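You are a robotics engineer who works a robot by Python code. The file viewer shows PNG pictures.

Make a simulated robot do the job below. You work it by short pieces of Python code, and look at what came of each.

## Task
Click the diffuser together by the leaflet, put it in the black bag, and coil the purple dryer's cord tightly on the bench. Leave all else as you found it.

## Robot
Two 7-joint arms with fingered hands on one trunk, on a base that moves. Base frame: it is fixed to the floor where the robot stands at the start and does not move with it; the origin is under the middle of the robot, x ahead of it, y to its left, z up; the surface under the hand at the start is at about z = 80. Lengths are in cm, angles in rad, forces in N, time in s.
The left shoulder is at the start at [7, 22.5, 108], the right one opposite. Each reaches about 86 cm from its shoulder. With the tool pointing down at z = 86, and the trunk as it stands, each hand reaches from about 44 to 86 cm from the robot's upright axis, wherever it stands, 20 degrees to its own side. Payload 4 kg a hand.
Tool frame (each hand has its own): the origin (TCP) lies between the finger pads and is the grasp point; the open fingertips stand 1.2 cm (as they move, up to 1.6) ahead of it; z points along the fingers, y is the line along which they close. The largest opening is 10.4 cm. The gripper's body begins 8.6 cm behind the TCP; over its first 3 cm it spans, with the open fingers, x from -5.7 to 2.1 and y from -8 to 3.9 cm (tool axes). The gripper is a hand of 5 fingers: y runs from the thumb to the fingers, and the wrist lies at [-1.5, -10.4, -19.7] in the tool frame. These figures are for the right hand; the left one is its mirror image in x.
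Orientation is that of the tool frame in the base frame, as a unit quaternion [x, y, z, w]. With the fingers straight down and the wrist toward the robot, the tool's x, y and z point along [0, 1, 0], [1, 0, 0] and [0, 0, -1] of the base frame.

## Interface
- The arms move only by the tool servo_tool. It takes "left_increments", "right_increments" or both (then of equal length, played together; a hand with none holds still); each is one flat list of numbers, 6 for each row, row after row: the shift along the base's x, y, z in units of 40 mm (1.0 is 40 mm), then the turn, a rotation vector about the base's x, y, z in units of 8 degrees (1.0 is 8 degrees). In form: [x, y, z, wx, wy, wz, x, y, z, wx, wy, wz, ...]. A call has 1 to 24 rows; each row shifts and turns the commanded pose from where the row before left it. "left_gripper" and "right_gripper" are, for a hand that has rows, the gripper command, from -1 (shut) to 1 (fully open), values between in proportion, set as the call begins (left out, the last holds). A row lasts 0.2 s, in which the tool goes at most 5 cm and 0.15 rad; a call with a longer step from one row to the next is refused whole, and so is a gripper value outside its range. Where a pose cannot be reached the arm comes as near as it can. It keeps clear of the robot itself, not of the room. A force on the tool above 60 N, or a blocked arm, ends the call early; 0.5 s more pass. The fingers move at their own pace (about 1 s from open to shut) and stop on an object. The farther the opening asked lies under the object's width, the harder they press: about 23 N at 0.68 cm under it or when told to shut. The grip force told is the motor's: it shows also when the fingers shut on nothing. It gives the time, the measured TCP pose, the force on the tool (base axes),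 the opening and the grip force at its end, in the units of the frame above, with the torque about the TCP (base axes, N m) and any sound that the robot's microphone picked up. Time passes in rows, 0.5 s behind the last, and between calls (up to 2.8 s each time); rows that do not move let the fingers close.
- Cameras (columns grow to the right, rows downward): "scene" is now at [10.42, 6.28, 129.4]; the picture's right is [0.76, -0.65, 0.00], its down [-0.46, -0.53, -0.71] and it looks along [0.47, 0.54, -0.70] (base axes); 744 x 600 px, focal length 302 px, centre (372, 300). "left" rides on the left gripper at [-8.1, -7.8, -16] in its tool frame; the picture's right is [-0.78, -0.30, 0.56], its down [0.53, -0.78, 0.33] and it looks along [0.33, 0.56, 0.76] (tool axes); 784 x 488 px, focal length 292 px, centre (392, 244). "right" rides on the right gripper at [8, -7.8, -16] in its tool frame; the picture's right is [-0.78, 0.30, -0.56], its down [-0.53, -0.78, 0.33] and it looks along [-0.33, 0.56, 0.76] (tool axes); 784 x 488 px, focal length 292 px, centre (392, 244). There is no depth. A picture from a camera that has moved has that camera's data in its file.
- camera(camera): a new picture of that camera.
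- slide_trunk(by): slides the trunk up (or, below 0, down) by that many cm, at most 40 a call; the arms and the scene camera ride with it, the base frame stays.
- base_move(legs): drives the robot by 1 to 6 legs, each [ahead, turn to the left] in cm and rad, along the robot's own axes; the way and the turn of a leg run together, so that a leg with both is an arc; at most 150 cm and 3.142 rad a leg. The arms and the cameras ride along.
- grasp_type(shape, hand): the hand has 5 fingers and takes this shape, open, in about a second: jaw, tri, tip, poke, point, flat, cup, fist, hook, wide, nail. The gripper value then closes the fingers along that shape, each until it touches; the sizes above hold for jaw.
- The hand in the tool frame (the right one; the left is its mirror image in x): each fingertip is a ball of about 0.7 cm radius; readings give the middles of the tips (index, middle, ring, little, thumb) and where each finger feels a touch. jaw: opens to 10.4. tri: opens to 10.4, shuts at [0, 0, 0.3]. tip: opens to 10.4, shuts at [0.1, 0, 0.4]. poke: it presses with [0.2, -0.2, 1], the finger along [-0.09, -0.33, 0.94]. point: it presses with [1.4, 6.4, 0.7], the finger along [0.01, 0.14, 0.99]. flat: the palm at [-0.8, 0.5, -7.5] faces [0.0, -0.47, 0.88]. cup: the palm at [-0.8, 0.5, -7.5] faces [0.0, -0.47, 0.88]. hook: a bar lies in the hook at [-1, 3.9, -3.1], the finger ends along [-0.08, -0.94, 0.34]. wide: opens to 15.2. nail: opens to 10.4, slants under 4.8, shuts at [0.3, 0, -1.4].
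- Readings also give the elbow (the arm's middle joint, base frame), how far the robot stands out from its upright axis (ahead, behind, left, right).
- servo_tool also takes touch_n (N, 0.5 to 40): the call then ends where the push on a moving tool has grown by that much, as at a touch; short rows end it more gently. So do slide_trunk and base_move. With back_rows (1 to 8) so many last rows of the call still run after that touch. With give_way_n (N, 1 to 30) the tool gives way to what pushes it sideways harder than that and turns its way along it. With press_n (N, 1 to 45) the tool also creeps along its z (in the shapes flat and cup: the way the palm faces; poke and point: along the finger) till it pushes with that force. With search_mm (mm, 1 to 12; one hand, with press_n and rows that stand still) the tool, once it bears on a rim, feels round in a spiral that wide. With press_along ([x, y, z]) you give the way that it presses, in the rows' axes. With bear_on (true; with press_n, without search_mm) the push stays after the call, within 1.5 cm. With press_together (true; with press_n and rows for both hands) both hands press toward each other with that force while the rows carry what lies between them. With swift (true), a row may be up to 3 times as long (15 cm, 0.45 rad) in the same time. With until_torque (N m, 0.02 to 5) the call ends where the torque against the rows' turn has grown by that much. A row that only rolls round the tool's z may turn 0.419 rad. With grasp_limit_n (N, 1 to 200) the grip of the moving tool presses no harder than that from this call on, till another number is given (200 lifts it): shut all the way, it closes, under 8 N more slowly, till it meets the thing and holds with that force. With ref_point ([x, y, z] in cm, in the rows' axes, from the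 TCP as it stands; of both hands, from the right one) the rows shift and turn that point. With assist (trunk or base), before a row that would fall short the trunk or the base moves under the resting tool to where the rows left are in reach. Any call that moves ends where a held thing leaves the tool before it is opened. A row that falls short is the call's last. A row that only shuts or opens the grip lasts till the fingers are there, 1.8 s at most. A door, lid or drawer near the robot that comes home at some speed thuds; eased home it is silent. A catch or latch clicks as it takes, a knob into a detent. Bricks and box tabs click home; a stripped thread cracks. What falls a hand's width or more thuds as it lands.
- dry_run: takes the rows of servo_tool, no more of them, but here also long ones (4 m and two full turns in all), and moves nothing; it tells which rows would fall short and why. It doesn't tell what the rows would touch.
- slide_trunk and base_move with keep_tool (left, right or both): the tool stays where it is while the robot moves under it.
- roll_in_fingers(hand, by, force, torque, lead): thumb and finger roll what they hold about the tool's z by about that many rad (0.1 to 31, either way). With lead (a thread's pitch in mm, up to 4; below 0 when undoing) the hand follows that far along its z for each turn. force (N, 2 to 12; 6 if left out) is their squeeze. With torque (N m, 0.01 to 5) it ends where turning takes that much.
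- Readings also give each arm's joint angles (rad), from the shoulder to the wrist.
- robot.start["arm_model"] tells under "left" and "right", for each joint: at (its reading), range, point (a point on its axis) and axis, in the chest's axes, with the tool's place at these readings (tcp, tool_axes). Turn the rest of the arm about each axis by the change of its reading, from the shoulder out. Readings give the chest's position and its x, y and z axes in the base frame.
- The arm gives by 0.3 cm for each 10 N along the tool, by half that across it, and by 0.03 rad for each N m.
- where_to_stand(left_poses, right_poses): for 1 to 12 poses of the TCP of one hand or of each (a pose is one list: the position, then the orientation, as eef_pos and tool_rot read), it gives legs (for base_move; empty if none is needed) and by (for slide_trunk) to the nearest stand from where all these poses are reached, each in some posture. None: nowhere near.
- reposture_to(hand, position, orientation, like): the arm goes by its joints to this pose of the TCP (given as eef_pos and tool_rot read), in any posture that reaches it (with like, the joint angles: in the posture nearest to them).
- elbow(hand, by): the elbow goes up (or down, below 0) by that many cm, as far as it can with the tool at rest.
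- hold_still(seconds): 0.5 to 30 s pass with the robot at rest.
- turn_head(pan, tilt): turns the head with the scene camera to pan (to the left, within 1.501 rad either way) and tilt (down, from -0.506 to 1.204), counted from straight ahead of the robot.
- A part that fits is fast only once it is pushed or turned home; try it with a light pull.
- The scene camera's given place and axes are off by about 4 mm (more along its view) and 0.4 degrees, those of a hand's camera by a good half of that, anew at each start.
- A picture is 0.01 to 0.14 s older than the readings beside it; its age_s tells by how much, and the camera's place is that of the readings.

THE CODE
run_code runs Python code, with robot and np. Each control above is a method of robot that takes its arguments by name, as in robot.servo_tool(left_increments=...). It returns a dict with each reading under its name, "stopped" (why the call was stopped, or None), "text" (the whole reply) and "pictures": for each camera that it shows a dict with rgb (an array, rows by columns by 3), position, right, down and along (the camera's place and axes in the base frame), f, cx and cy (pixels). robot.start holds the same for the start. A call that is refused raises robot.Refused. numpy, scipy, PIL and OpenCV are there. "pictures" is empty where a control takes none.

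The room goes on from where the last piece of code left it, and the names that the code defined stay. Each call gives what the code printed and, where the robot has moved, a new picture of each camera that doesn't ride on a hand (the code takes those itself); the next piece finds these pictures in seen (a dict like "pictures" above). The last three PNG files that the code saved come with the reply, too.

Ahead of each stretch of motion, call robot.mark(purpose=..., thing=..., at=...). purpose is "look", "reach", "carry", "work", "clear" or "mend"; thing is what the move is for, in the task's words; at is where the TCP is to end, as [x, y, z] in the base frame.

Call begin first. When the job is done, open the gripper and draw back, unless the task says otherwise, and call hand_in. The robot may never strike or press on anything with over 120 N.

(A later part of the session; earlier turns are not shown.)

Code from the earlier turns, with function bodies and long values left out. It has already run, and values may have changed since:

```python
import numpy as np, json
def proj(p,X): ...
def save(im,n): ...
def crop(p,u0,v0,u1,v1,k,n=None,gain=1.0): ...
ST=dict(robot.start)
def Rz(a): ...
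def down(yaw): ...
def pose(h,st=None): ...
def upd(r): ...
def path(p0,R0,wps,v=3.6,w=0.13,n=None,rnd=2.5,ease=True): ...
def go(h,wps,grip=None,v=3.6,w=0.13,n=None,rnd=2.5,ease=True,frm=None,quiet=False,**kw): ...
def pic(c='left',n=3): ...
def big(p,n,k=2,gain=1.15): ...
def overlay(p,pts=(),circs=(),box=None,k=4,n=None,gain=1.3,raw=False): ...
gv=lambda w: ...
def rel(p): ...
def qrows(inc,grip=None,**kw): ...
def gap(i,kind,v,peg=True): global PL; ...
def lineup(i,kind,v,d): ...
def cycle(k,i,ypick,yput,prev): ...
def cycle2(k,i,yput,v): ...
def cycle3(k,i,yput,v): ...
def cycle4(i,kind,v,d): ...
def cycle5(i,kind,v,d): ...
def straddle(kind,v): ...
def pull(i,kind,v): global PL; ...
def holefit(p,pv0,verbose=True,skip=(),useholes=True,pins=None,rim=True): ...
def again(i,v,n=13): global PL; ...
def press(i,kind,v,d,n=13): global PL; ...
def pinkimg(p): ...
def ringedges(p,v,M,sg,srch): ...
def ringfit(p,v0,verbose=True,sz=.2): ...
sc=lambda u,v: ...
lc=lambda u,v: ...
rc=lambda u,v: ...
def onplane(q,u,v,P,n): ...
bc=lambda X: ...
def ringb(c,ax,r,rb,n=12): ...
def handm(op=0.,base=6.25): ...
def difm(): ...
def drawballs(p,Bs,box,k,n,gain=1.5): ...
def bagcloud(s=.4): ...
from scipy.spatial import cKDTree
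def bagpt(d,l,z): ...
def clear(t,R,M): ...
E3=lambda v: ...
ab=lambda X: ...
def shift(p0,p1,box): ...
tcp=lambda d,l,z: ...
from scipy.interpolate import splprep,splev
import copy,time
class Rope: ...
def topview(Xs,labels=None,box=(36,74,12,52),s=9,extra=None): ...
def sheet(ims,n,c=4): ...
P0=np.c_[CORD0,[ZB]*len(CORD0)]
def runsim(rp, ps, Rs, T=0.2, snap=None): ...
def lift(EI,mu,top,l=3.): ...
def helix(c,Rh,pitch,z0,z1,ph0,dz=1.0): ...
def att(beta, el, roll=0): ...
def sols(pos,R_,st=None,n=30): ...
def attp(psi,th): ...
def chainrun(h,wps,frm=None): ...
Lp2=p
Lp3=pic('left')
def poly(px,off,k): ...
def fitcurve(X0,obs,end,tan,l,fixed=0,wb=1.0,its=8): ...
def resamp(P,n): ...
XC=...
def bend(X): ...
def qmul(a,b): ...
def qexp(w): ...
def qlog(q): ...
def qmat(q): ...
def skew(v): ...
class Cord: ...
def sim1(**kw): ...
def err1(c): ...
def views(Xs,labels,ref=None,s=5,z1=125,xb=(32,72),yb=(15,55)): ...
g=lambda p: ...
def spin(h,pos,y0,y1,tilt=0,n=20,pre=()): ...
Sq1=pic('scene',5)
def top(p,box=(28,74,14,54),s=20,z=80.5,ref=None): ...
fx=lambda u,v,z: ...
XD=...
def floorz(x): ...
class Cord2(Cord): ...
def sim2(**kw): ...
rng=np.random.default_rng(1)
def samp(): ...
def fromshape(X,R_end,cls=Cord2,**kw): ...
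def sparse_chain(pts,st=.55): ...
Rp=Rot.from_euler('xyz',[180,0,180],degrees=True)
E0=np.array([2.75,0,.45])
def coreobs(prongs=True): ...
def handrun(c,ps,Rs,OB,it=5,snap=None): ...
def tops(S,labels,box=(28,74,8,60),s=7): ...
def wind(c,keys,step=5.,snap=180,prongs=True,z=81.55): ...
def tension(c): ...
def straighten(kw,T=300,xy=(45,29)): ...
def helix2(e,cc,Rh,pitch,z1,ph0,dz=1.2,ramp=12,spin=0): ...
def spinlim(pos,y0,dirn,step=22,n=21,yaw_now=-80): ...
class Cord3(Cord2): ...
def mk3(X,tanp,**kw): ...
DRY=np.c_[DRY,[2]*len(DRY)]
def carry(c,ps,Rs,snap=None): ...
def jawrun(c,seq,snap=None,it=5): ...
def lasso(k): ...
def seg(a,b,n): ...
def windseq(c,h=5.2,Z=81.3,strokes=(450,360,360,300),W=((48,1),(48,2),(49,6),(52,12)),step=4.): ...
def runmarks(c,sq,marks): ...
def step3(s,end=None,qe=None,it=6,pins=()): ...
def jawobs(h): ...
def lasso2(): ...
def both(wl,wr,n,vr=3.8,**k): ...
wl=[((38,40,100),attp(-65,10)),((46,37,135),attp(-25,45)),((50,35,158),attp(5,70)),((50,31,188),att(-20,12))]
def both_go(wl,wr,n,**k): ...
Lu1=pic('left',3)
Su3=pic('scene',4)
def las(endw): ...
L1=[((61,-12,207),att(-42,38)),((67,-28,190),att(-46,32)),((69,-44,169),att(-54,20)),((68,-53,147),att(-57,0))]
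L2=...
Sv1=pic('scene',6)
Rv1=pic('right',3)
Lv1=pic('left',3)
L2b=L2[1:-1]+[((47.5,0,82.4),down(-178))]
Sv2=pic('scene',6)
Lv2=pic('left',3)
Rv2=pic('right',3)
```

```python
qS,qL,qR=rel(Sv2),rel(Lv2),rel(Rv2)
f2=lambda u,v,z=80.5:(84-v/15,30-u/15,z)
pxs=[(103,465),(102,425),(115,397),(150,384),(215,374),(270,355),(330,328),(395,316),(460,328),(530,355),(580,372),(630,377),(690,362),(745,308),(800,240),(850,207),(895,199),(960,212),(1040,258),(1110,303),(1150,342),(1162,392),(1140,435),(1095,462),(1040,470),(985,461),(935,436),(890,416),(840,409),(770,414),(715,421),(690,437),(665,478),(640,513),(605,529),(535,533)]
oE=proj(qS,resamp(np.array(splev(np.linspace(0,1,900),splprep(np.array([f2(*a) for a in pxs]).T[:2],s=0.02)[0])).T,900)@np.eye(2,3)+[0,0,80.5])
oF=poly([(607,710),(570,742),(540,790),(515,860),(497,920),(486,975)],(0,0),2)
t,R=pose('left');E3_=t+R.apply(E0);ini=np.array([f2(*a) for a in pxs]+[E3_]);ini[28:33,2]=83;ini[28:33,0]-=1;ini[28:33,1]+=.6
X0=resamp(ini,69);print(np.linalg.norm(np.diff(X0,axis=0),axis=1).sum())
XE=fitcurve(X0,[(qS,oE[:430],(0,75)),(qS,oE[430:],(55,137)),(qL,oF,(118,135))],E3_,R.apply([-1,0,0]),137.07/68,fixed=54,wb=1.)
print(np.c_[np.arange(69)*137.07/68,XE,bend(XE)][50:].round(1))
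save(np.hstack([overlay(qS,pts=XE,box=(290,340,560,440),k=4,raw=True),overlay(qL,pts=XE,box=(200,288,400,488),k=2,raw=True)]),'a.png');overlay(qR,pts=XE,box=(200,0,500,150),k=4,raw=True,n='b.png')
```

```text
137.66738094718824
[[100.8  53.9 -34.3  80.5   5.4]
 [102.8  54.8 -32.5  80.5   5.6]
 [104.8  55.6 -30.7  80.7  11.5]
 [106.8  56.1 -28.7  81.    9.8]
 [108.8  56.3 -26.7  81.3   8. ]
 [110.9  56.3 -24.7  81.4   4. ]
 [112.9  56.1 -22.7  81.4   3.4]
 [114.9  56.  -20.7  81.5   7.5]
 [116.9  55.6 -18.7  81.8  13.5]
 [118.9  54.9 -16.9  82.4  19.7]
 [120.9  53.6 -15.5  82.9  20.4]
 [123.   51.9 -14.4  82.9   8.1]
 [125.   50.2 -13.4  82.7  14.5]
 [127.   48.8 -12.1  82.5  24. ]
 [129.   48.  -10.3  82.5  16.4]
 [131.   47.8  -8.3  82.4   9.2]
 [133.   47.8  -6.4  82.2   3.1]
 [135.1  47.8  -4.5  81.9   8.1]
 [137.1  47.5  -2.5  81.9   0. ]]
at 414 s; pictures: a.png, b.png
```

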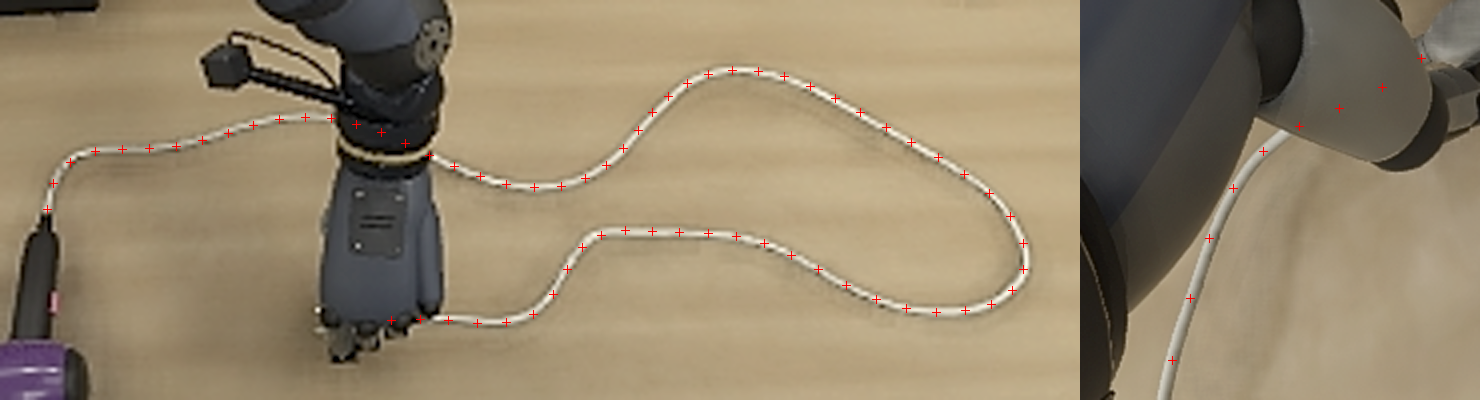

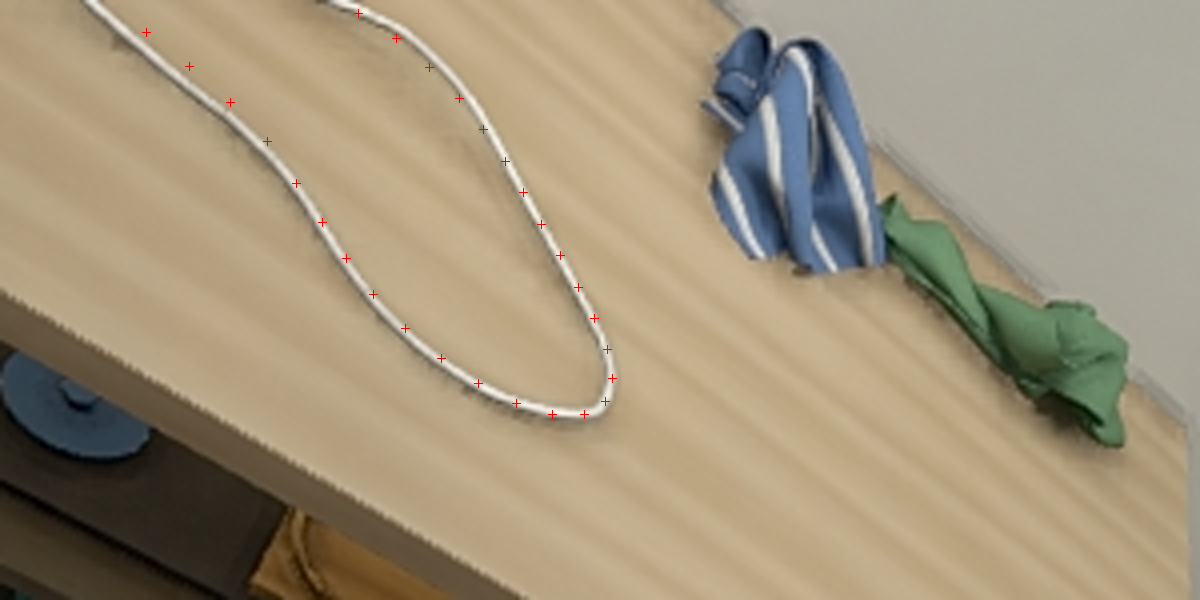

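```python
def ps_(st): return pose('left',st)
KP=[ps_(Lp2['st']),ps_(Lp3['st']),ps_(Sq1['st']),ps_(Lu1['st']),ps_(Su3['st']),ps_(Sv1['st']),ps_(Sv2['st'])]
SEG=[path(*KP[0],[KP[1]],v=1.4,ease=False),path(*KP[1],[KP[2]],v=1.5,ease=False),path(*KP[2],wl[:-1]+[KP[3]],v=2.,w=.12,rnd=8,ease=False),path(*KP[3],[((60.1,4.8,188),att(-50,12)),KP[4]],v=2.,w=.12,rnd=1,ease=False),path(*KP[4],L1+[KP[5]],v=2.,w=.12,rnd=8,ease=False),path(*KP[5],L2b[:-1]+[KP[6]],v=1.6,w=.12,rnd=8,ease=False)]
DT=[.15,.09,.12,.13,.125,.125];print([len(s_[0]) for s_ in SEG])
def curve3(c,n=69):
    from scipy.interpolate import CubicSpline
    return CubicSpline(np.arange(c.n-1)*c.l,c.x[1:])(np.linspace(0,137.07,n))
def replay(kw,upto=6):
    kw=dict(kw);r_=kw.pop('r',0);c=mk3(resamp(P0,140)+np.linspace(0,1,140)[:,None]**30*[0,0,.7],KP[0][1].apply([-1,0,0]),**kw);c.selfc=False;c.obs=None;c.kr=r_*c.k;c.kf=1500.;out=[]
    for (ps,Rs),dt in list(zip(SEG,DT))[:upto]:
        c.dt=dt
        for p_,R_ in list(zip(ps,Rs))[1:]+[(ps[-1],Rs[-1])]*4: c.step(p_+R_.apply([2.75-2*c.l,0,.45]),(R_*Rp).as_quat(),4)
        out.append(curve3(c))
    return c,out
rms=lambda A,B_,i0=0:float(np.sqrt(((A-B_)**2).sum(1)[i0:].mean()))
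def samp():
    ky=rng.uniform(.04,.25);My=10**rng.uniform(2.05,2.6)
    return dict(l=float(rng.choice([2.85,3.55])),Es=round(My/ky),My=round(My),Ep=int(rng.choice([0,0,0,40,150])),r=int(rng.integers(2)),ty=round(10**rng.uniform(-.5,.4),2),gj=round(10**rng.uniform(-.8,.05),2),mu=round(rng.uniform(.35,1.1),2),box=bool(rng.integers(2)),db=float(rng.choice([3,30,100])))
RS_=[]
def search(T,gen):
    t0=time.time()
    while time.time()-t0<T:
        kw=gen()
        try:
            c,o=replay(kw);RS_.append((rms(o[0],XC,30),rms(o[1],XD,30),rms(o[5],XE),kw,o))
        except Exception as e: print(e)
    RS_.sort(key=lambda a:1.5*a[0]+a[1]+a[2]);print(len(RS_))
    for a in RS_[:12]: print(np.round(a[:3],2),'ky',round(a[3]['My']/a[3]['Es'],3),a[3])
search(170,samp)
```

```text
[27, 25, 55, 30, 61, 47]
87
[1.47 2.76 2.08] ky 0.114 {'l': 2.85, 'Es': 1662, 'My': 190, 'Ep': 0, 'r': 1, 'ty': 2.28, 'gj': 0.8, 'mu': 0.69, 'box': True, 'db': 30.0}
[1.45 1.59 3.35] ky 0.206 {'l': 3.55, 'Es': 888, 'My': 183, 'Ep': 150, 'r': 1, 'ty': 0.65, 'gj': 0.23, 'mu': 1.07, 'box': False, 'db': 100.0}
[1.43 1.53 3.86] ky 0.242 {'l': 3.55, 'Es': 764, 'My': 185, 'Ep': 150, 'r': 1, 'ty': 1.2, 'gj': 0.47, 'mu': 0.86, 'box': True, 'db': 3.0}
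[1.34 3.64 2.22] ky 0.1 {'l': 3.55, 'Es': 2428, 'My': 243, 'Ep': 150, 'r': 0, 'ty': 1.1, 'gj': 0.45, 'mu': 0.68, 'box': False, 'db': 3.0}
[1.29 2.67 3.27] ky 0.137 {'l': 3.55, 'Es': 1144, 'My': 157, 'Ep': 150, 'r': 1, 'ty': 0.72, 'gj': 0.24, 'mu': 0.67, 'box': False, 'db': 100.0}
[1.19 3.74 2.36] ky 0.068 {'l': 3.55, 'Es': 3047, 'My': 207, 'Ep': 0, 'r': 0, 'ty': 1.1, 'gj': 0.55, 'mu': 0.67, 'box': True, 'db': 30.0}
[1.95 1.34 3.66] ky 0.208 {'l': 3.55, 'Es': 821, 'My': 171, 'Ep': 0, 'r': 0, 'ty': 0.8, 'gj': 0.2, 'mu': 0.76, 'box': False, 'db': 30.0}
[1.61 2.25 3.41] ky 0.108 {'l': 3.55, 'Es': 1392, 'My': 150, 'Ep': 150, 'r': 0, 'ty': 0.84, 'gj': 0.31, 'mu': 1.06, 'box': True, 'db': 30.0}
[1.43 3.97 1.99] ky 0.106 {'l': 3.55, 'Es': 2628, 'My': 279, 'Ep': 0, 'r': 1, 'ty': 0.35, 'gj': 0.87, 'mu': 0.6, 'box': False, 'db': 100.0}
[1.62 2.38 3.3 ] ky 0.219 {'l': 3.55, 'Es': 1105, 'My': 242, 'Ep': 150, 'r': 0, 'ty': 0.46, 'gj': 0.17, 'mu': 0.93, 'box': False, 'db': 3.0}
[2.02 1.32 3.78] ky 0.162 {'l': 3.55, 'Es': 757, 'My': 123, 'Ep': 40, 'r': 1, 'ty': 1.5, 'gj': 0.21, 'mu': 0.8, 'box': True, 'db': 100.0}
[1.56 1.72 4.15] ky 0.247 {'l': 3.55, 'Es': 964, 'My': 238, 'Ep': 0, 'r': 1, 'ty': 1.98, 'gj': 1.12, 'mu': 1.07, 'box': True, 'db': 30.0}
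at 414 s; pictures: none, as the robot has not moved
```

```python
def mut():
    kw=dict(RS_[int(rng.integers(10))][3])
    for k,sd in (('Es',.22),('My',.14),('ty',.3),('gj',.35),('mu',.15),('db',.7)): kw[k]=round(kw[k]*np.exp(sd*rng.normal()),2)
    if rng.random()<.2: kw['Ep']=int(rng.choice([0,0,40,150,300]))
    if rng.random()<.2: kw['r']=1-kw['r']
    if rng.random()<.2: kw['box']=not kw['box']
    if rng.random()<.2: kw['l']=float(rng.choice([2.85,3.55]))
    return kw
def search2(T):
    t0=time.time()
    while time.time()-t0<T:
        kw=mut()
        try: c,o=replay(kw);RS_.append((rms(o[0],XC,30),rms(o[1],XD,30),rms(o[5],XE),kw,o))
        except Exception as e: print(e)
        RS_.sort(key=lambda a:1.5*a[0]+a[1]+a[2])
    print(len(RS_))
    for a in RS_[:12]: print(np.round(a[:3],2),'ky',round(a[3]['My']/a[3]['Es'],3),{k:(float(v) if k!='box' else v) for k,v in a[3].items()})
search2(420)
ims=[]
for a in RS_[:4]:
    ims.append(np.hstack([views([a[4][0]],[''],XC,s=4,yb=(18,62))[0],views([a[4][1]],[''],XD,s=4,yb=(18,62))[0][:,:180],views([a[4][5]],[''],XE,s=4,xb=(35,80),yb=(-55,28))[0][:,:335]]))
save(np.vstack(ims),'a.png')
```

```text
307
[1.28 1.92 2.27] ky 0.095 {'l': 3.55, 'Es': 1913.0, 'My': 182.1, 'Ep': 150.0, 'r': 1.0, 'ty': 9.65, 'gj': 0.97, 'mu': 2.01, 'box': True, 'db': 86.97}
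[1.23 2.   2.4 ] ky 0.126 {'l': 3.55, 'Es': 1575.09, 'My': 198.49, 'Ep': 0.0, 'r': 0.0, 'ty': 9.06, 'gj': 0.93, 'mu': 1.25, 'box': True, 'db': 170.43}
[1.27 1.74 2.71] ky 0.109 {'l': 3.55, 'Es': 1735.2, 'My': 189.98, 'Ep': 0.0, 'r': 0.0, 'ty': 2.94, 'gj': 0.85, 'mu': 1.45, 'box': True, 'db': 129.43}
[1.13 2.94 1.81] ky 0.067 {'l': 3.55, 'Es': 2802.27, 'My': 186.52, 'Ep': 0.0, 'r': 1.0, 'ty': 0.97, 'gj': 0.76, 'mu': 0.88, 'box': True, 'db': 46.5}
[1.32 1.58 2.91] ky 0.124 {'l': 3.55, 'Es': 1472.43, 'My': 182.06, 'Ep': 0.0, 'r': 0.0, 'ty': 5.91, 'gj': 0.97, 'mu': 1.35, 'box': True, 'db': 33.66}
[1.16 3.09 1.69] ky 0.064 {'l': 3.55, 'Es': 3188.69, 'My': 203.09, 'Ep': 0.0, 'r': 1.0, 'ty': 1.06, 'gj': 0.85, 'mu': 0.88, 'box': True, 'db': 59.9}
[1.2  2.73 2.1 ] ky 0.07 {'l': 3.55, 'Es': 2328.55, 'My': 162.71, 'Ep': 0.0, 'r': 1.0, 'ty': 1.08, 'gj': 0.79, 'mu': 0.87, 'box': True, 'db': 66.71}
[1.24 1.73 3.05] ky 0.103 {'l': 3.55, 'Es': 1358.36, 'My': 139.59, 'Ep': 150.0, 'r': 1.0, 'ty': 1.03, 'gj': 0.48, 'mu': 0.64, 'box': True, 'db': 0.23}
[1.22 1.84 2.97] ky 0.137 {'l': 3.55, 'Es': 1535.08, 'My': 209.74, 'Ep': 0.0, 'r': 1.0, 'ty': 3.76, 'gj': 1.04, 'mu': 1.4, 'box': False, 'db': 121.85}
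[1.39 1.73 2.85] ky 0.155 {'l': 3.55, 'Es': 1313.3, 'My': 203.87, 'Ep': 0.0, 'r': 0.0, 'ty': 2.88, 'gj': 1.77, 'mu': 1.56, 'box': False, 'db': 94.84}
[1.29 2.3  2.43] ky 0.089 {'l': 3.55, 'Es': 2083.63, 'My': 185.0, 'Ep': 150.0, 'r': 1.0, 'ty': 9.2, 'gj': 1.06, 'mu': 1.7, 'box': True, 'db': 203.96}
[1.26 1.38 3.41] ky 0.165 {'l': 3.55, 'Es': 1145.47, 'My': 189.34, 'Ep': 0.0, 'r': 1.0, 'ty': 3.31, 'gj': 0.37, 'mu': 0.95, 'box': False, 'db': 1.58}
at 414 s; pictures: a.png
```

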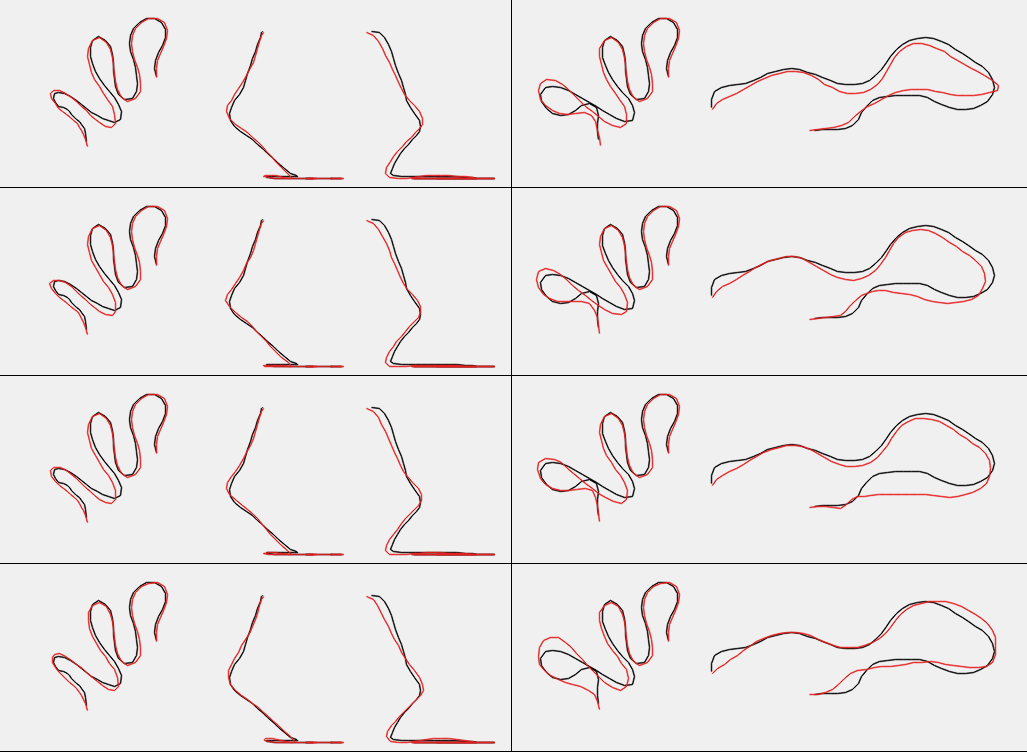

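```python
MAT=[dict(l=3.55,Es=1600,My=195,Ep=0,ty=5,gj=.9,mu=1.15,box=True,db=60),dict(l=2.85,Es=1500,My=190,Ep=0,ty=2,gj=.8,mu=.8,box=False,db=30)]
def mk4(X,tanp,**kw):
    # cord links of equal length, plug as two links of the same length (its tip overhang is ignored when l is long)
    return mk3(X,tanp,**kw)
END=[]
for kw in MAT:
    c,o=replay(kw);c.kf=6000.;c.dt=.08;END.append(c)
def kabsch2(A,B_):
    a=A.mean(0);b=B_.mean(0);H=(A-a).T@(B_-b);th=np.arctan2(H[0,1]-H[1,0],H[0,0]+H[1,1]);return th,a,b
class Wd:
    def __init__(s,c,obsf=jawobs): s.c=c;s.prev=None;s.S=[];s.lb=[];s.f=obsf
    def at(s,p_,yaw,h): s.cur=(np.array(p_,float),yaw,h);s.prev=None
    def to(s,p_=None,yaw=None,h=None,n=1,it=5):
        nx=(s.cur[0] if p_ is None else np.array(p_,float),s.cur[1] if yaw is None else yaw,s.cur[2] if h is None else h)
        for p1,y1,h1 in seg(s.cur,nx,n):
            O=s.f(h1);cur=p1+down(y1).apply(O[:,:3]);s.prev=cur if s.prev is None else s.prev
            s.c.obs=(np.vstack([np.c_[cur,O[:,3:]],DRY]),np.vstack([cur-s.prev,np.zeros((len(DRY),3))]));s.prev=cur;s.c.step(None,None,it)
        s.cur=nx
    def snap(s,l=''):
        X=s.c.x[1:];T=np.diff(X[:,:2],axis=0);an=np.unwrap(np.arctan2(T[:,1],T[:,0]));s.S.append((X.copy(),s.prev));s.lb.append(f'{l} turn {(an[-1]-an[0])/2/np.pi:.2f}')
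def Vwind(c,h,n=5,Z=81.3,W=((47,1),(47,2),(48,4),(50,8),(52,12),(53,14))):
    c.selfc=True;c.obs=None
    for k in range(10): c.step(None,None,5)
    w=Wd(c);e=c.x[-3];ax=c.x[-3]-c.x[-1];ax[2]=0;ax/=np.linalg.norm(ax);yaw=np.degrees(np.arctan2(ax[1],ax[0]));p0=e+1.0*ax-down(yaw).apply([.28,h,0]);p0[2]=Z
    for k in range(n):
        yaw=(yaw+218)%360-218;w.at(p0+[0,0,3],yaw,h);w.to(p0,n=12)
        if k: w.snap('in')
        a=yaw+355;w.to([*W[k],Z],-355,n=int(a/3.5));w.snap(f'{a:.0f}');A=c.x[-6:-2,:2].copy();pe=w.cur[0].copy()
        w.to(pe+[0,0,4],n=14);w.to(n=10)
        th,a_,b_=kabsch2(A,c.x[-6:-2,:2]);yaw=-355+np.degrees(th);p0=np.r_[b_+Rz(np.degrees(th)).apply(np.r_[pe[:2]-a_,0])[:2],Z]
    w.snap('end');return w
t0=time.time();S=[];lb=[]
for j in (0,1):
    w=Vwind(copy.deepcopy(END[j]),4.4,n=4);S+=w.S;lb+=w.lb
print(time.time()-t0);sheet(tops(S,lb,s=5.2,box=(34,72,-18,26)),'a.png',8)
```

```text
33.92673873901367
at 414 s; pictures: a.png
```

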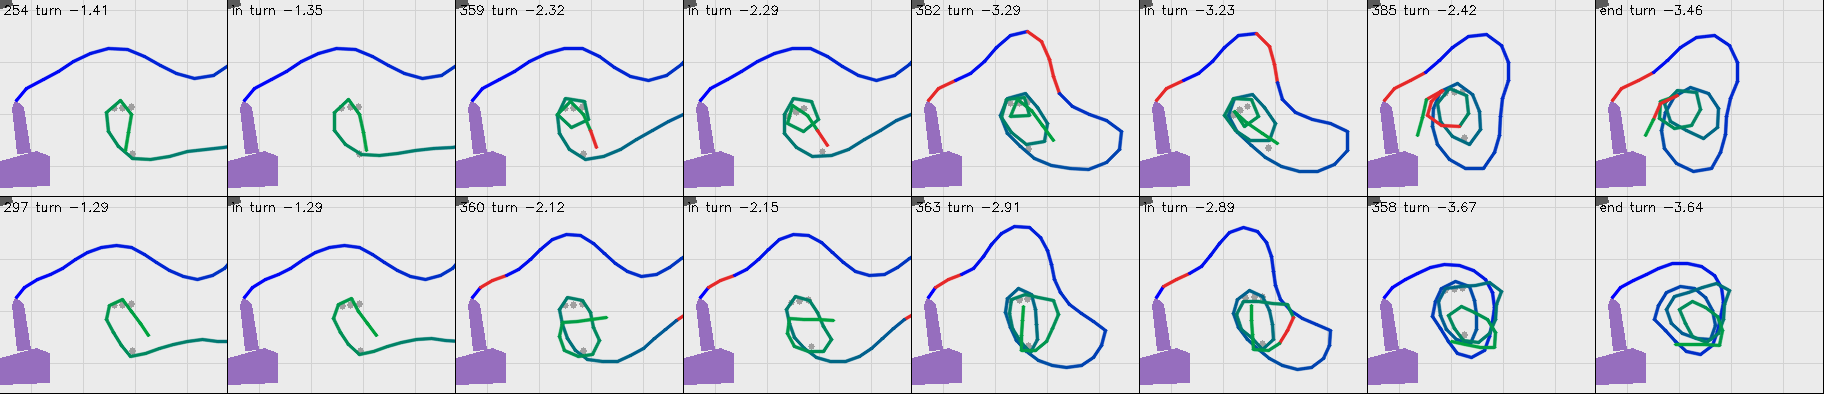

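```python
def contacts4(s,x,x0):
    out=[];a=x[1:-1];d=(x[2:]-a).copy();rad=s.rad;sc_=np.ones(len(a));sc_[-1]=(5.7-.6-s.l)/s.l;d*=sc_[:,None]
    if s.obs is not None:
        O,dO=s.obs
        u=np.clip(((O[None,:,:3]-a[:,None])*d[:,None]).sum(2)/(d*d).sum(1)[:,None],0,1);u[-2]=np.maximum(u[-2],.6/s.l);v=a[:,None]+u[...,None]*d[:,None]-O[None,:,:3];ds=np.sqrt((v*v).sum(2));gap=ds-O[None,:,3]-rad[:,None]
        for i,j in zip(*np.nonzero(gap<0.0)):
            if O[j,4]==2 and i<1: continue
            uu=u[i,j]*sc_[i];out.append(((i+1,i+2,i+1,i+2),(1-uu,uu,0,0),v[i,j]/ds[i,j],gap[i,j],dO[j],s.muf if O[j,4]==0 else .4,('o',i,j)))
    if s.selfc:
        m=a+d/2;I_,J_=np.nonzero(np.triu(((m[:,None]-m[None])**2).sum(2)<(s.l+1)**2,2))
        if len(I_):
            r=a[I_]-a[J_];d1,d2=d[I_],d[J_];A=(d1*d1).sum(1);E=(d2*d2).sum(1);b=(d1*d2).sum(1);c=(d1*r).sum(1);f=(d2*r).sum(1)
            u=np.clip((b*f-c*E+.5e-3*A*E)/(A*E-b*b+1e-3*A*E),0,1);w=np.clip((b*u+f)/E,0,1);u=np.clip((b*w-c)/A,0,1);v=r+u[:,None]*d1-w[:,None]*d2;ds=np.sqrt((v*v).sum(1))+1e-9;gp=ds-rad[I_]-rad[J_];w=w*sc_[J_]
            for k in np.nonzero(gp<0)[0]:
                i,j=I_[k],J_[k];out.append(((i+1,i+2,j+1,j+2),(1-u[k],u[k],w[k]-1,-w[k]),v[k]/ds[k],gp[k],np.zeros(3),s.mus,('s',i,j)))
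    return out
Cord3.contacts=contacts4;Cord3.mus=.6
TIPX=np.array([-.55,1.1,2.75,0.]);TIPS=lambda h:np.stack([TIPX,[h,h,h,-h-.05]],1)
def winding(P,X):
    d=X[None,:,:2]-P[:,None];a=np.arctan2(d[...,1],d[...,0]);return ((np.diff(a,axis=1)+np.pi)%(2*np.pi)-np.pi).sum(1)/2/np.pi
def place(X,plug,hs=(3.2,3.8,4.4,5.0),guess=None):
    # X: dense cord polyline root->plug end; plug: points with radius. best pose with the finger gap on the cord just behind the plug
    best=[];sX=np.r_[0,np.cumsum(np.linalg.norm(np.diff(X,axis=0),axis=1))];back=sX[-1]-sX;tr=cKDTree(X[:,:2])
    for b in (.5,1.,1.6,2.2):
        V=np.array([np.interp(sX[-1]-b,sX,X[:,k]) for k in(0,1)]);tg=np.array([np.interp(sX[-1]-b-.4,sX,X[:,k])-np.interp(sX[-1]-b+.4,sX,X[:,k]) for k in(0,1)]);y0=np.degrees(np.arctan2(tg[1],tg[0]))
        for dy in range(-70,41,10):
            for h in hs:
                yaw=y0+dy;Rm=down(yaw).as_matrix()[:2,:2];p0=V-Rm@[.28,h];T=p0+TIPS(h)@Rm.T
                cl=tr.query(T)[0]-.85;cp=(np.linalg.norm(T[:,None]-plug[None,:,:2],axis=2)-plug[:,3]).min(1)-.65;wn=-winding(T,X)
                sc=np.minimum(np.minimum(cl,cp),.15)@[2,2,1,2]+np.minimum(wn[3],wn[1]+.2)*1.5+wn[2]+wn[1]+.04*h-.05*b
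                best.append((sc,p0,yaw,h,cl.round(2),cp.round(2),wn.round(2)))
    return max(best,key=lambda a:a[0])
def dense(c):
    X=c.x[1:-2];P=resamp(X,700);ax=(c.x[-1]-c.x[-3]);ax/=np.linalg.norm(ax);pl=np.array([[*(c.x[-3]+ax*d),r] for d,r in((.7,.45),(1.5,.7),(2.5,.9),(3.4,.9),(4.3,.7),(5.1,.7))]);return P,pl
def Vwind2(c,h,n=5,Z=81.3,W=((47,1),(47,2),(48,5),(51,10),(52,13),(53,14)),lim=-355):
    c.selfc=True;c.obs=None
    for k in range(10): c.step(None,None,5)
    w=Wd(c)
    for k in range(n):
        if k==0:
            e=c.x[-3];ax=c.x[-3]-c.x[-1];ax[2]=0;ax/=np.linalg.norm(ax);yaw=np.degrees(np.arctan2(ax[1],ax[0]));p0=(e+1.0*ax-down(yaw).apply([.28,h,0]))[:2];h0=h
        else: _,p0,yaw,h0,*inf=place(*dense(c),hs=[x for x in(3.2,3.8,4.4,5.0) if x<h])
        yaw=(yaw+218)%360-218;p0=np.r_[p0,Z];w.at(p0+[0,0,3],yaw,h0);w.to(p0,n=12);w.to(p0-down(yaw).apply([0,h-h0,0]),h=h,n=int(1+8*(h-h0)))
        if k: w.snap('in')
        a=yaw-lim;m=int(a/3.5)
        for i in range(m):
            w.to(w.cur[0]+(np.array([*W[k],Z])-w.cur[0])/(m-i),w.cur[1]-a/m)
            if np.linalg.norm(c.F[1])>220 and k>1: break
        w.snap(f'{yaw-w.cur[1]:.0f}');w.to(w.cur[0]+[0,0,4],n=14);w.to(n=10)
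        if i<m-1: break
    w.snap('end');return w
t0=time.time();ims=[]
for j in (0,1):
    for h in (4.6,5.6):
        w=Vwind2(copy.deepcopy(END[j]),h,n=4);im=tops(w.S,w.lb,s=5.2,box=(34,72,-18,26));ims+=im+[im[0]*0]*(8-len(im))
print(time.time()-t0);sheet(ims,'a.png',8)
```

```text
68.60900831222534
at 414 s; pictures: a.png
```

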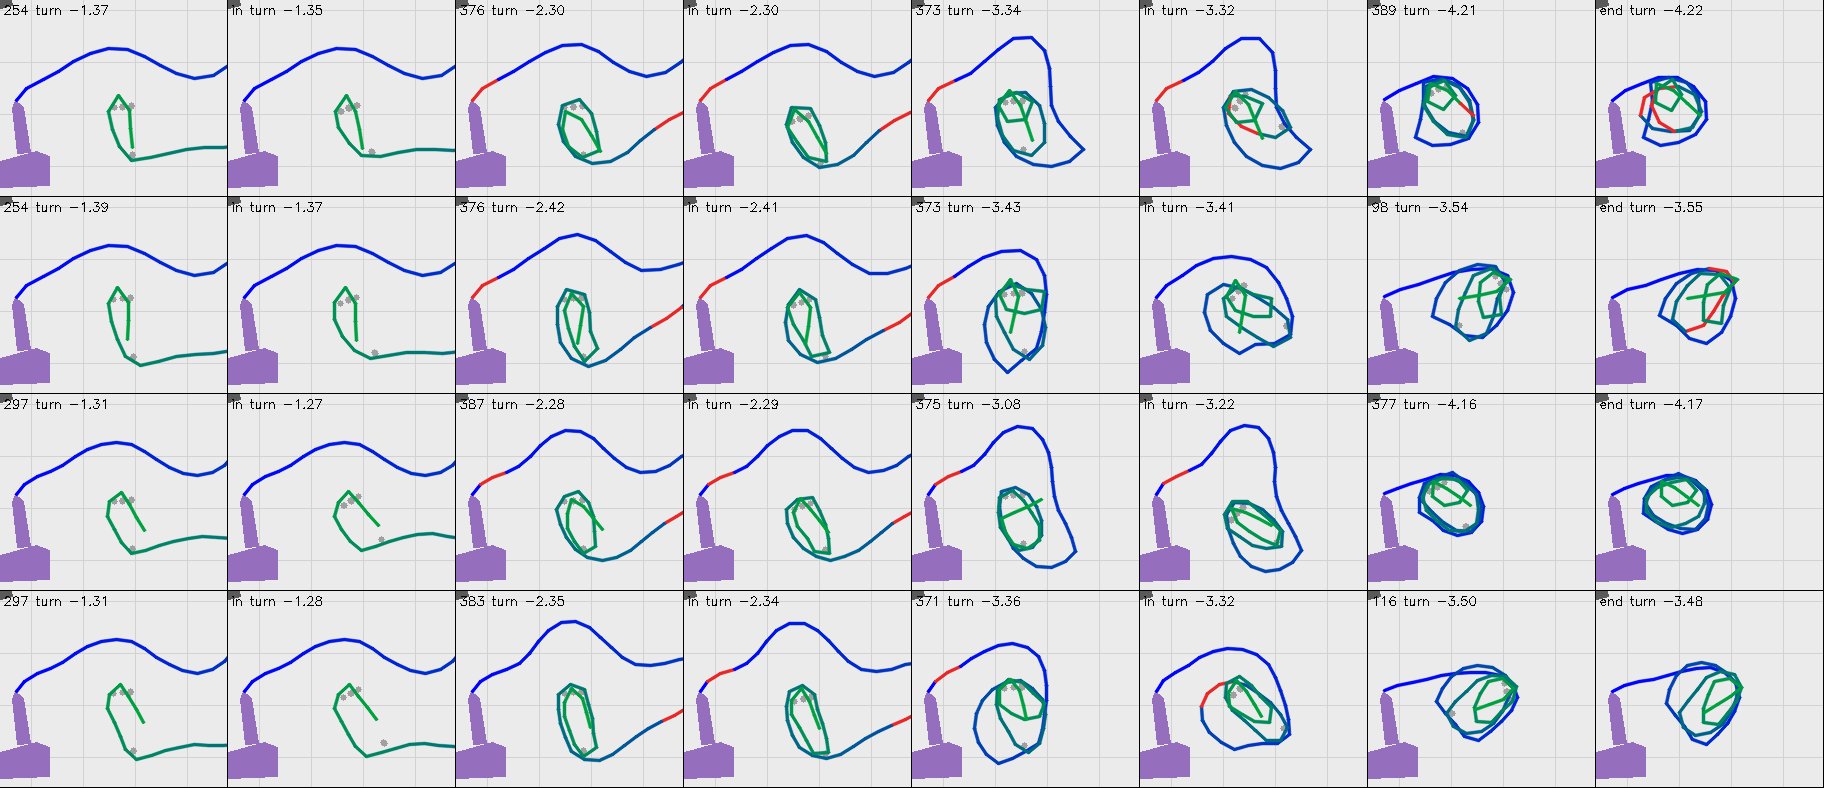

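```python
t,R=pose('left')
robot.mark(purpose='carry',thing="plug of the purple dryer's cord (set it down)",at=[47.45,0,81.65])
r=qrows([[0,0,-.35],[0,0,-.25],[0,0,-.15]],touch_n=2)
r=qrows([[0,0,0]]*2,grip=gv(3.8))
t,R=pose('left')
robot.mark(purpose='reach',thing="purple dryer's cord (fingers astride it, to wind it)",at=[47.3,1.0,81.3])
r=qrows([[0,0,1.2],[0,0,2.0],[0,0,1.3]])
r=upd(robot.grasp_type(shape='jaw',hand='left'))
r=go('left',[((47.3,1.0,85.5),down(-88))],grip=gv(8.0),w=.14)
print(ST['left_fingertips'],ST['left_joint angles'],ST['left_elbow'])
Lw1=pic('left',4);Sw1=pic('scene',4);big(Lw1,'a.png');save(np.hstack([top(Lw1,(38,58,-14,8),34,z=81),top(Sw1,(38,58,-14,8),34,z=81)]),'b.png')
```

```text
t=415.7 pos=[47.41, -0.13, 81.82] F=[0.2, 0.5, 0.9] w=2.5 gf=8.7 ['left_touch: [[-0.02, 1.42, 0.37], -, -, -, [0.01, -1.38, 0.15]]', "stopped in row 3 (left hand): the force on the tool changed by as much as was asked; the commanded pose now lies on the row's line, as far along as the tool got"]
t=417.3 pos=[47.41, -0.14, 81.79] F=[-0.07, 0.0, 0.39] w=3.83 gf=0.0 []
t=418.3 pos=[47.5, 0.05, 86.28] F=[-0.4, 0.6, -0.5] w=3.84 gf=0.0 []
t=422.6 stop=None pos=[47.46, 1.02, 85.55] F=[-0.5, -0.3, 0.0] M=[-0.01, 0.01, 0.01] w=8.03 gf=0.1 rpy [  0.12   0.23 -87.94]
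   | left joints allow a turn about the tool's z of: [4.712, -3.316]
[[-0.62, 4.71, 0.35], [1.02, 4.75, 0.36], [2.75, 4.75, 0.06], [4.35, 4.77, -1.51], [0.02, -4.77, 0.3]] [0.958, 0.927, -2.143, 1.677, -0.553, -0.161, 1.557] [51.51, 29.57, 130.68]
at 423 s; pictures: scene, a.png, b.png
```

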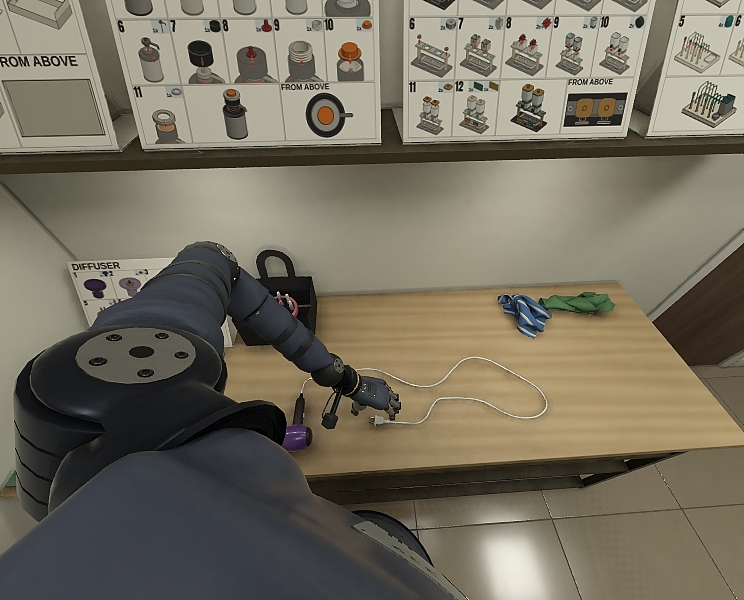

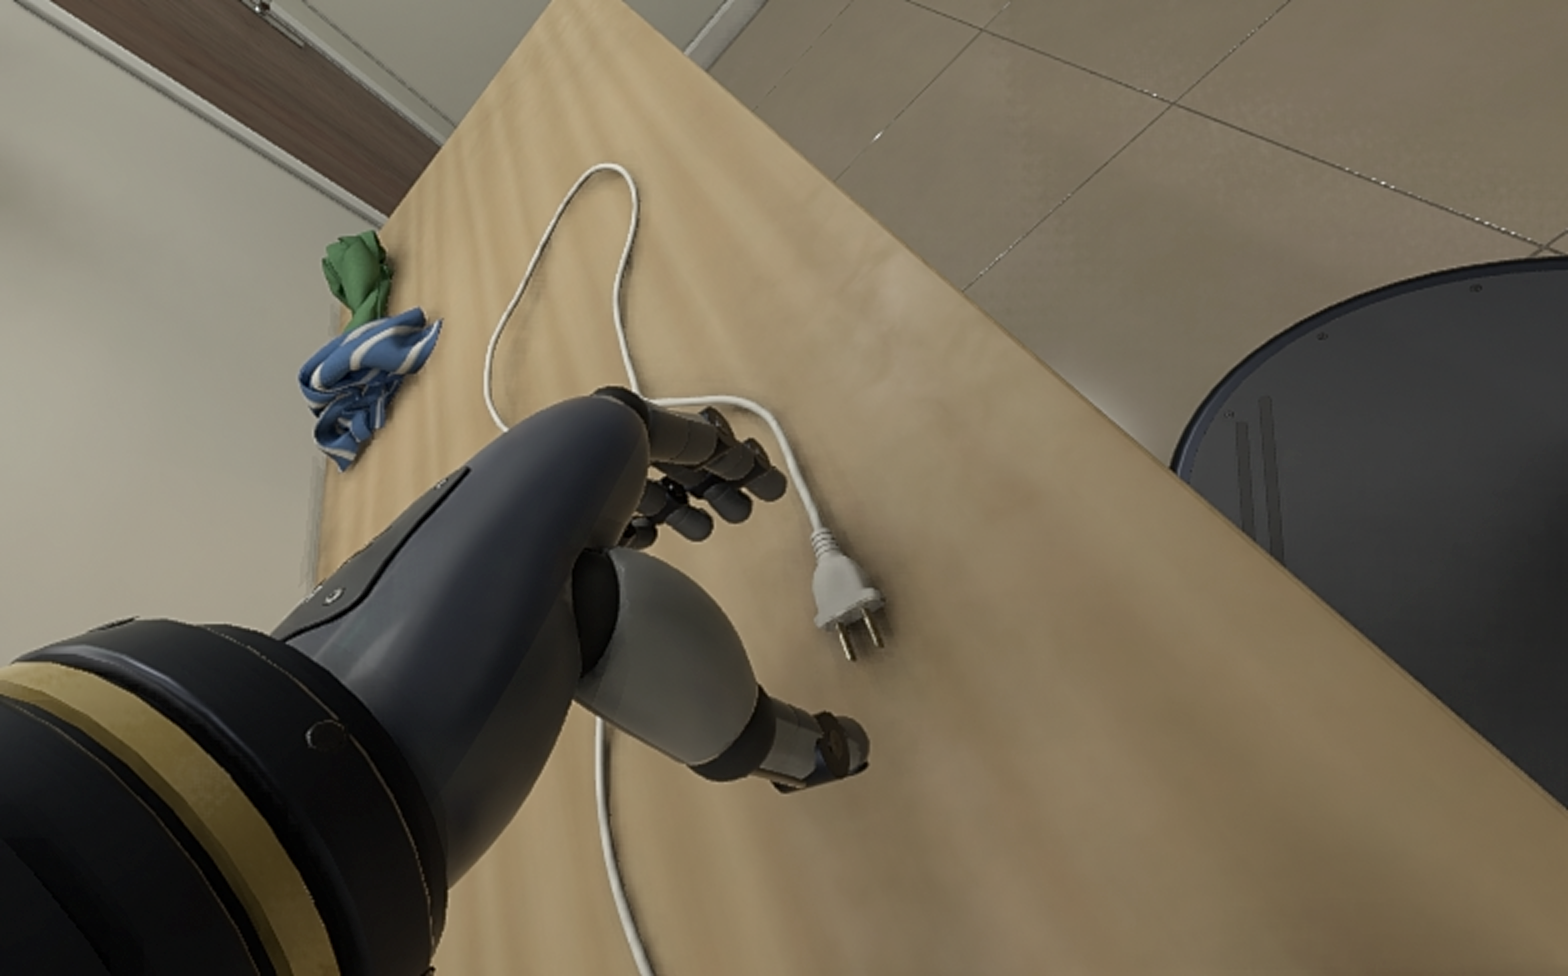

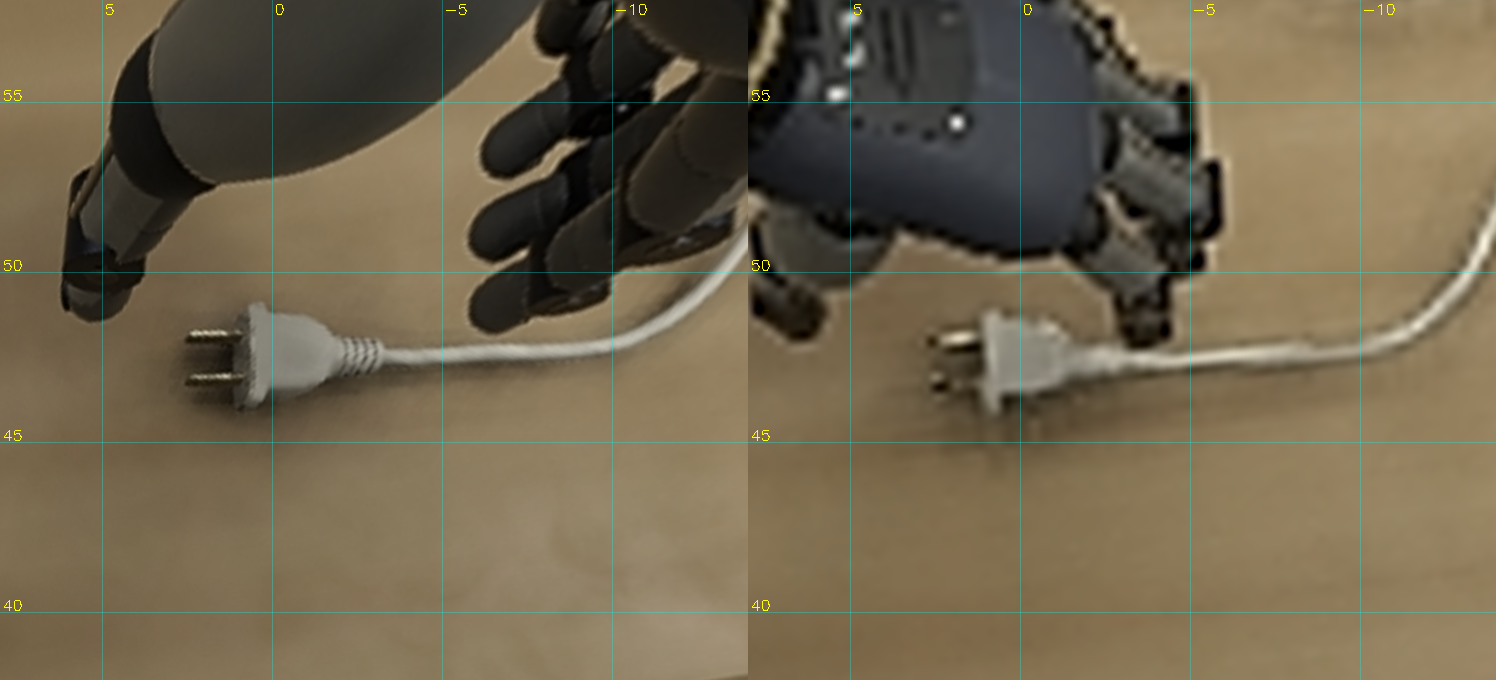

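```python
TILT=4.5
J=lambda y:attp(y,TILT)
def tcpV(V,yaw,h=4.73,z=81.45): return np.r_[np.array(V)-J(yaw).apply([.22,h,.6])[:2],z]
tg=tcpV((47.45,-3.9),-76);print(tg)
t,R=pose('left')
r=go('left',[(tg+[0,0,1.6],J(-76))],v=1.6)
t,R=pose('left');d=tg-t;print(d)
r=qrows([list(d*[.7,.7,.3]),list(d*[.3,.3,.3]),list(d*[0,0,.25]),list(d*[0,0,.15]),[0,0,-.15],[0,0,-.15],[0,0,-.15]],touch_n=2.5)
Lw2=pic('left',4);crop(Lw2,290,170,500,420,4,'a.png',1.2);print(ST['left_fingertips'])
t,R=pose('left')
print(chainrun('left',[(t,J(y)) for y in np.arange(-90,-400,-14.)]).split('\n')[0][:250])
```

```text
[46.14  0.65 81.45]
t=423.6 stop=None pos=[46.14, 0.63, 83.09] F=[-0.3, -0.5, -0.4] M=[0.01, -0.02, 0.0] w=8.03 gf=0.0 rpy [ -4.51  -0.04 -76.32]
   | left joints allow a turn about the tool's z of: [4.887, -3.491]
[-0.    0.02 -1.64]
t=425.5 pos=[46.14, 0.65, 81.36] F=[-0.8, -0.2, 0.5] w=8.02 gf=0.1 ["stopped in row 7 (left hand): the force on the tool changed by as much as was asked; the commanded pose now lies on the row's line, as far along as the tool got"]
[[-0.62, 4.71, 0.35], [1.02, 4.75, 0.36], [2.75, 4.75, 0.06], [4.35, 4.77, -1.51], [0.02, -4.77, 0.3]]
left hand would fall short: row 20, 21, 22, 23 (row 20: joint 3, 5 at its end (1 is at the shoulder); short by 0.1 cm and 0.087 rad; another posture of the arm reaches the last pose; with assist the robot looks for a place from which the rows are in
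at 426 s; pictures: scene, a.png
```

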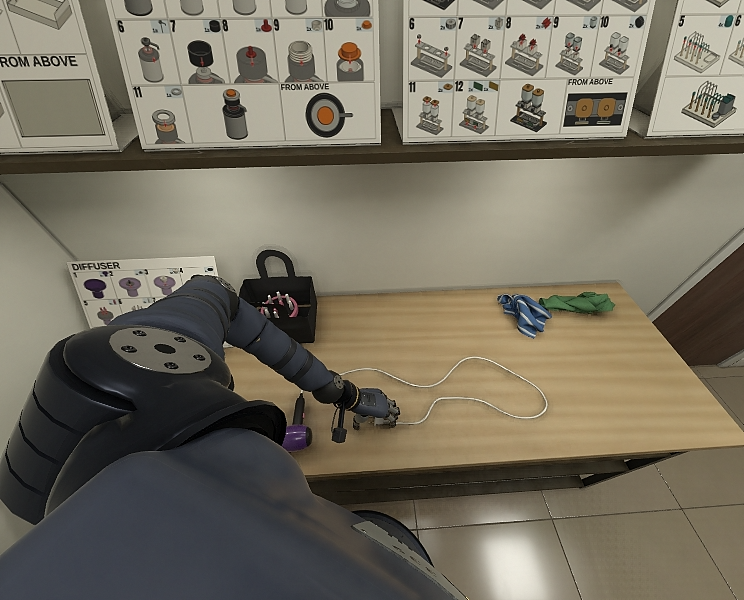

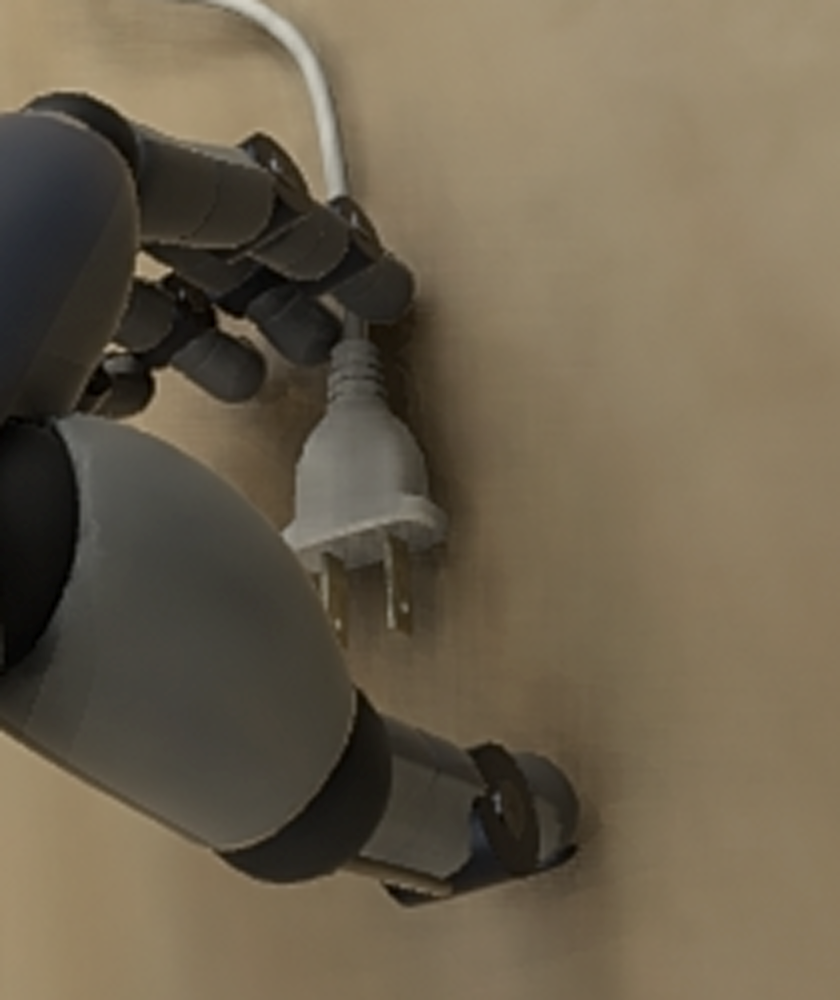

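```python
def yawof(h='left'):
    y=pose(h)[1].apply([0,1,0]);return np.degrees(np.arctan2(y[1],y[0]))
def stroke(a,dxy=(0,0),pn=3.5,rate=8.3,**kw):
    n=int(np.ceil(abs(a)/rate))+1;w=np.ones(n);w[0]=.5;w[-1]=.5;w/=w.sum()
    return qrows([[dxy[0]*f,dxy[1]*f,0,0,0,-a*f] for f in w],press_n=pn,press_along=[0,0,-1],**kw)
def look(box=(36,66,-16,26),s=22,z=80.6):
    L=pic('left',4);S=pic('scene',5);save(np.hstack([top(L,box,s,z),top(S,box,s,z)]),'b.png');crop(L,180,100,620,488,3,'a.png',1.2);return L,S
robot.mark(purpose='work',thing="purple dryer's cord (wind it round the fingers)",at=[47,1.5,81.3])
r=stroke(140,(.5,.5));print(yawof(),ST['left_fingertips'],ST['left_joint angles'])
Lw3,Sw3=look()
```

```text
t=429.5 pos=[46.66, 1.08, 81.3] F=[-0.9, 0.2, 3.7] w=7.92 gf=0.1 ['left_touch: [[-0.39, 4.2, 0.5], [1.51, 4.91, 1.23], -, -, -]']
143.654115966387 [[-0.62, 4.71, 0.35], [1.02, 4.75, 0.36], [2.75, 4.75, 0.06], [4.35, 4.77, -1.51], [0.02, -4.77, 0.3]] [1.005, 0.337, -2.19, 1.07, -1.297, 1.175, 0.627]
at 430 s; pictures: scene, b.png, a.png
```

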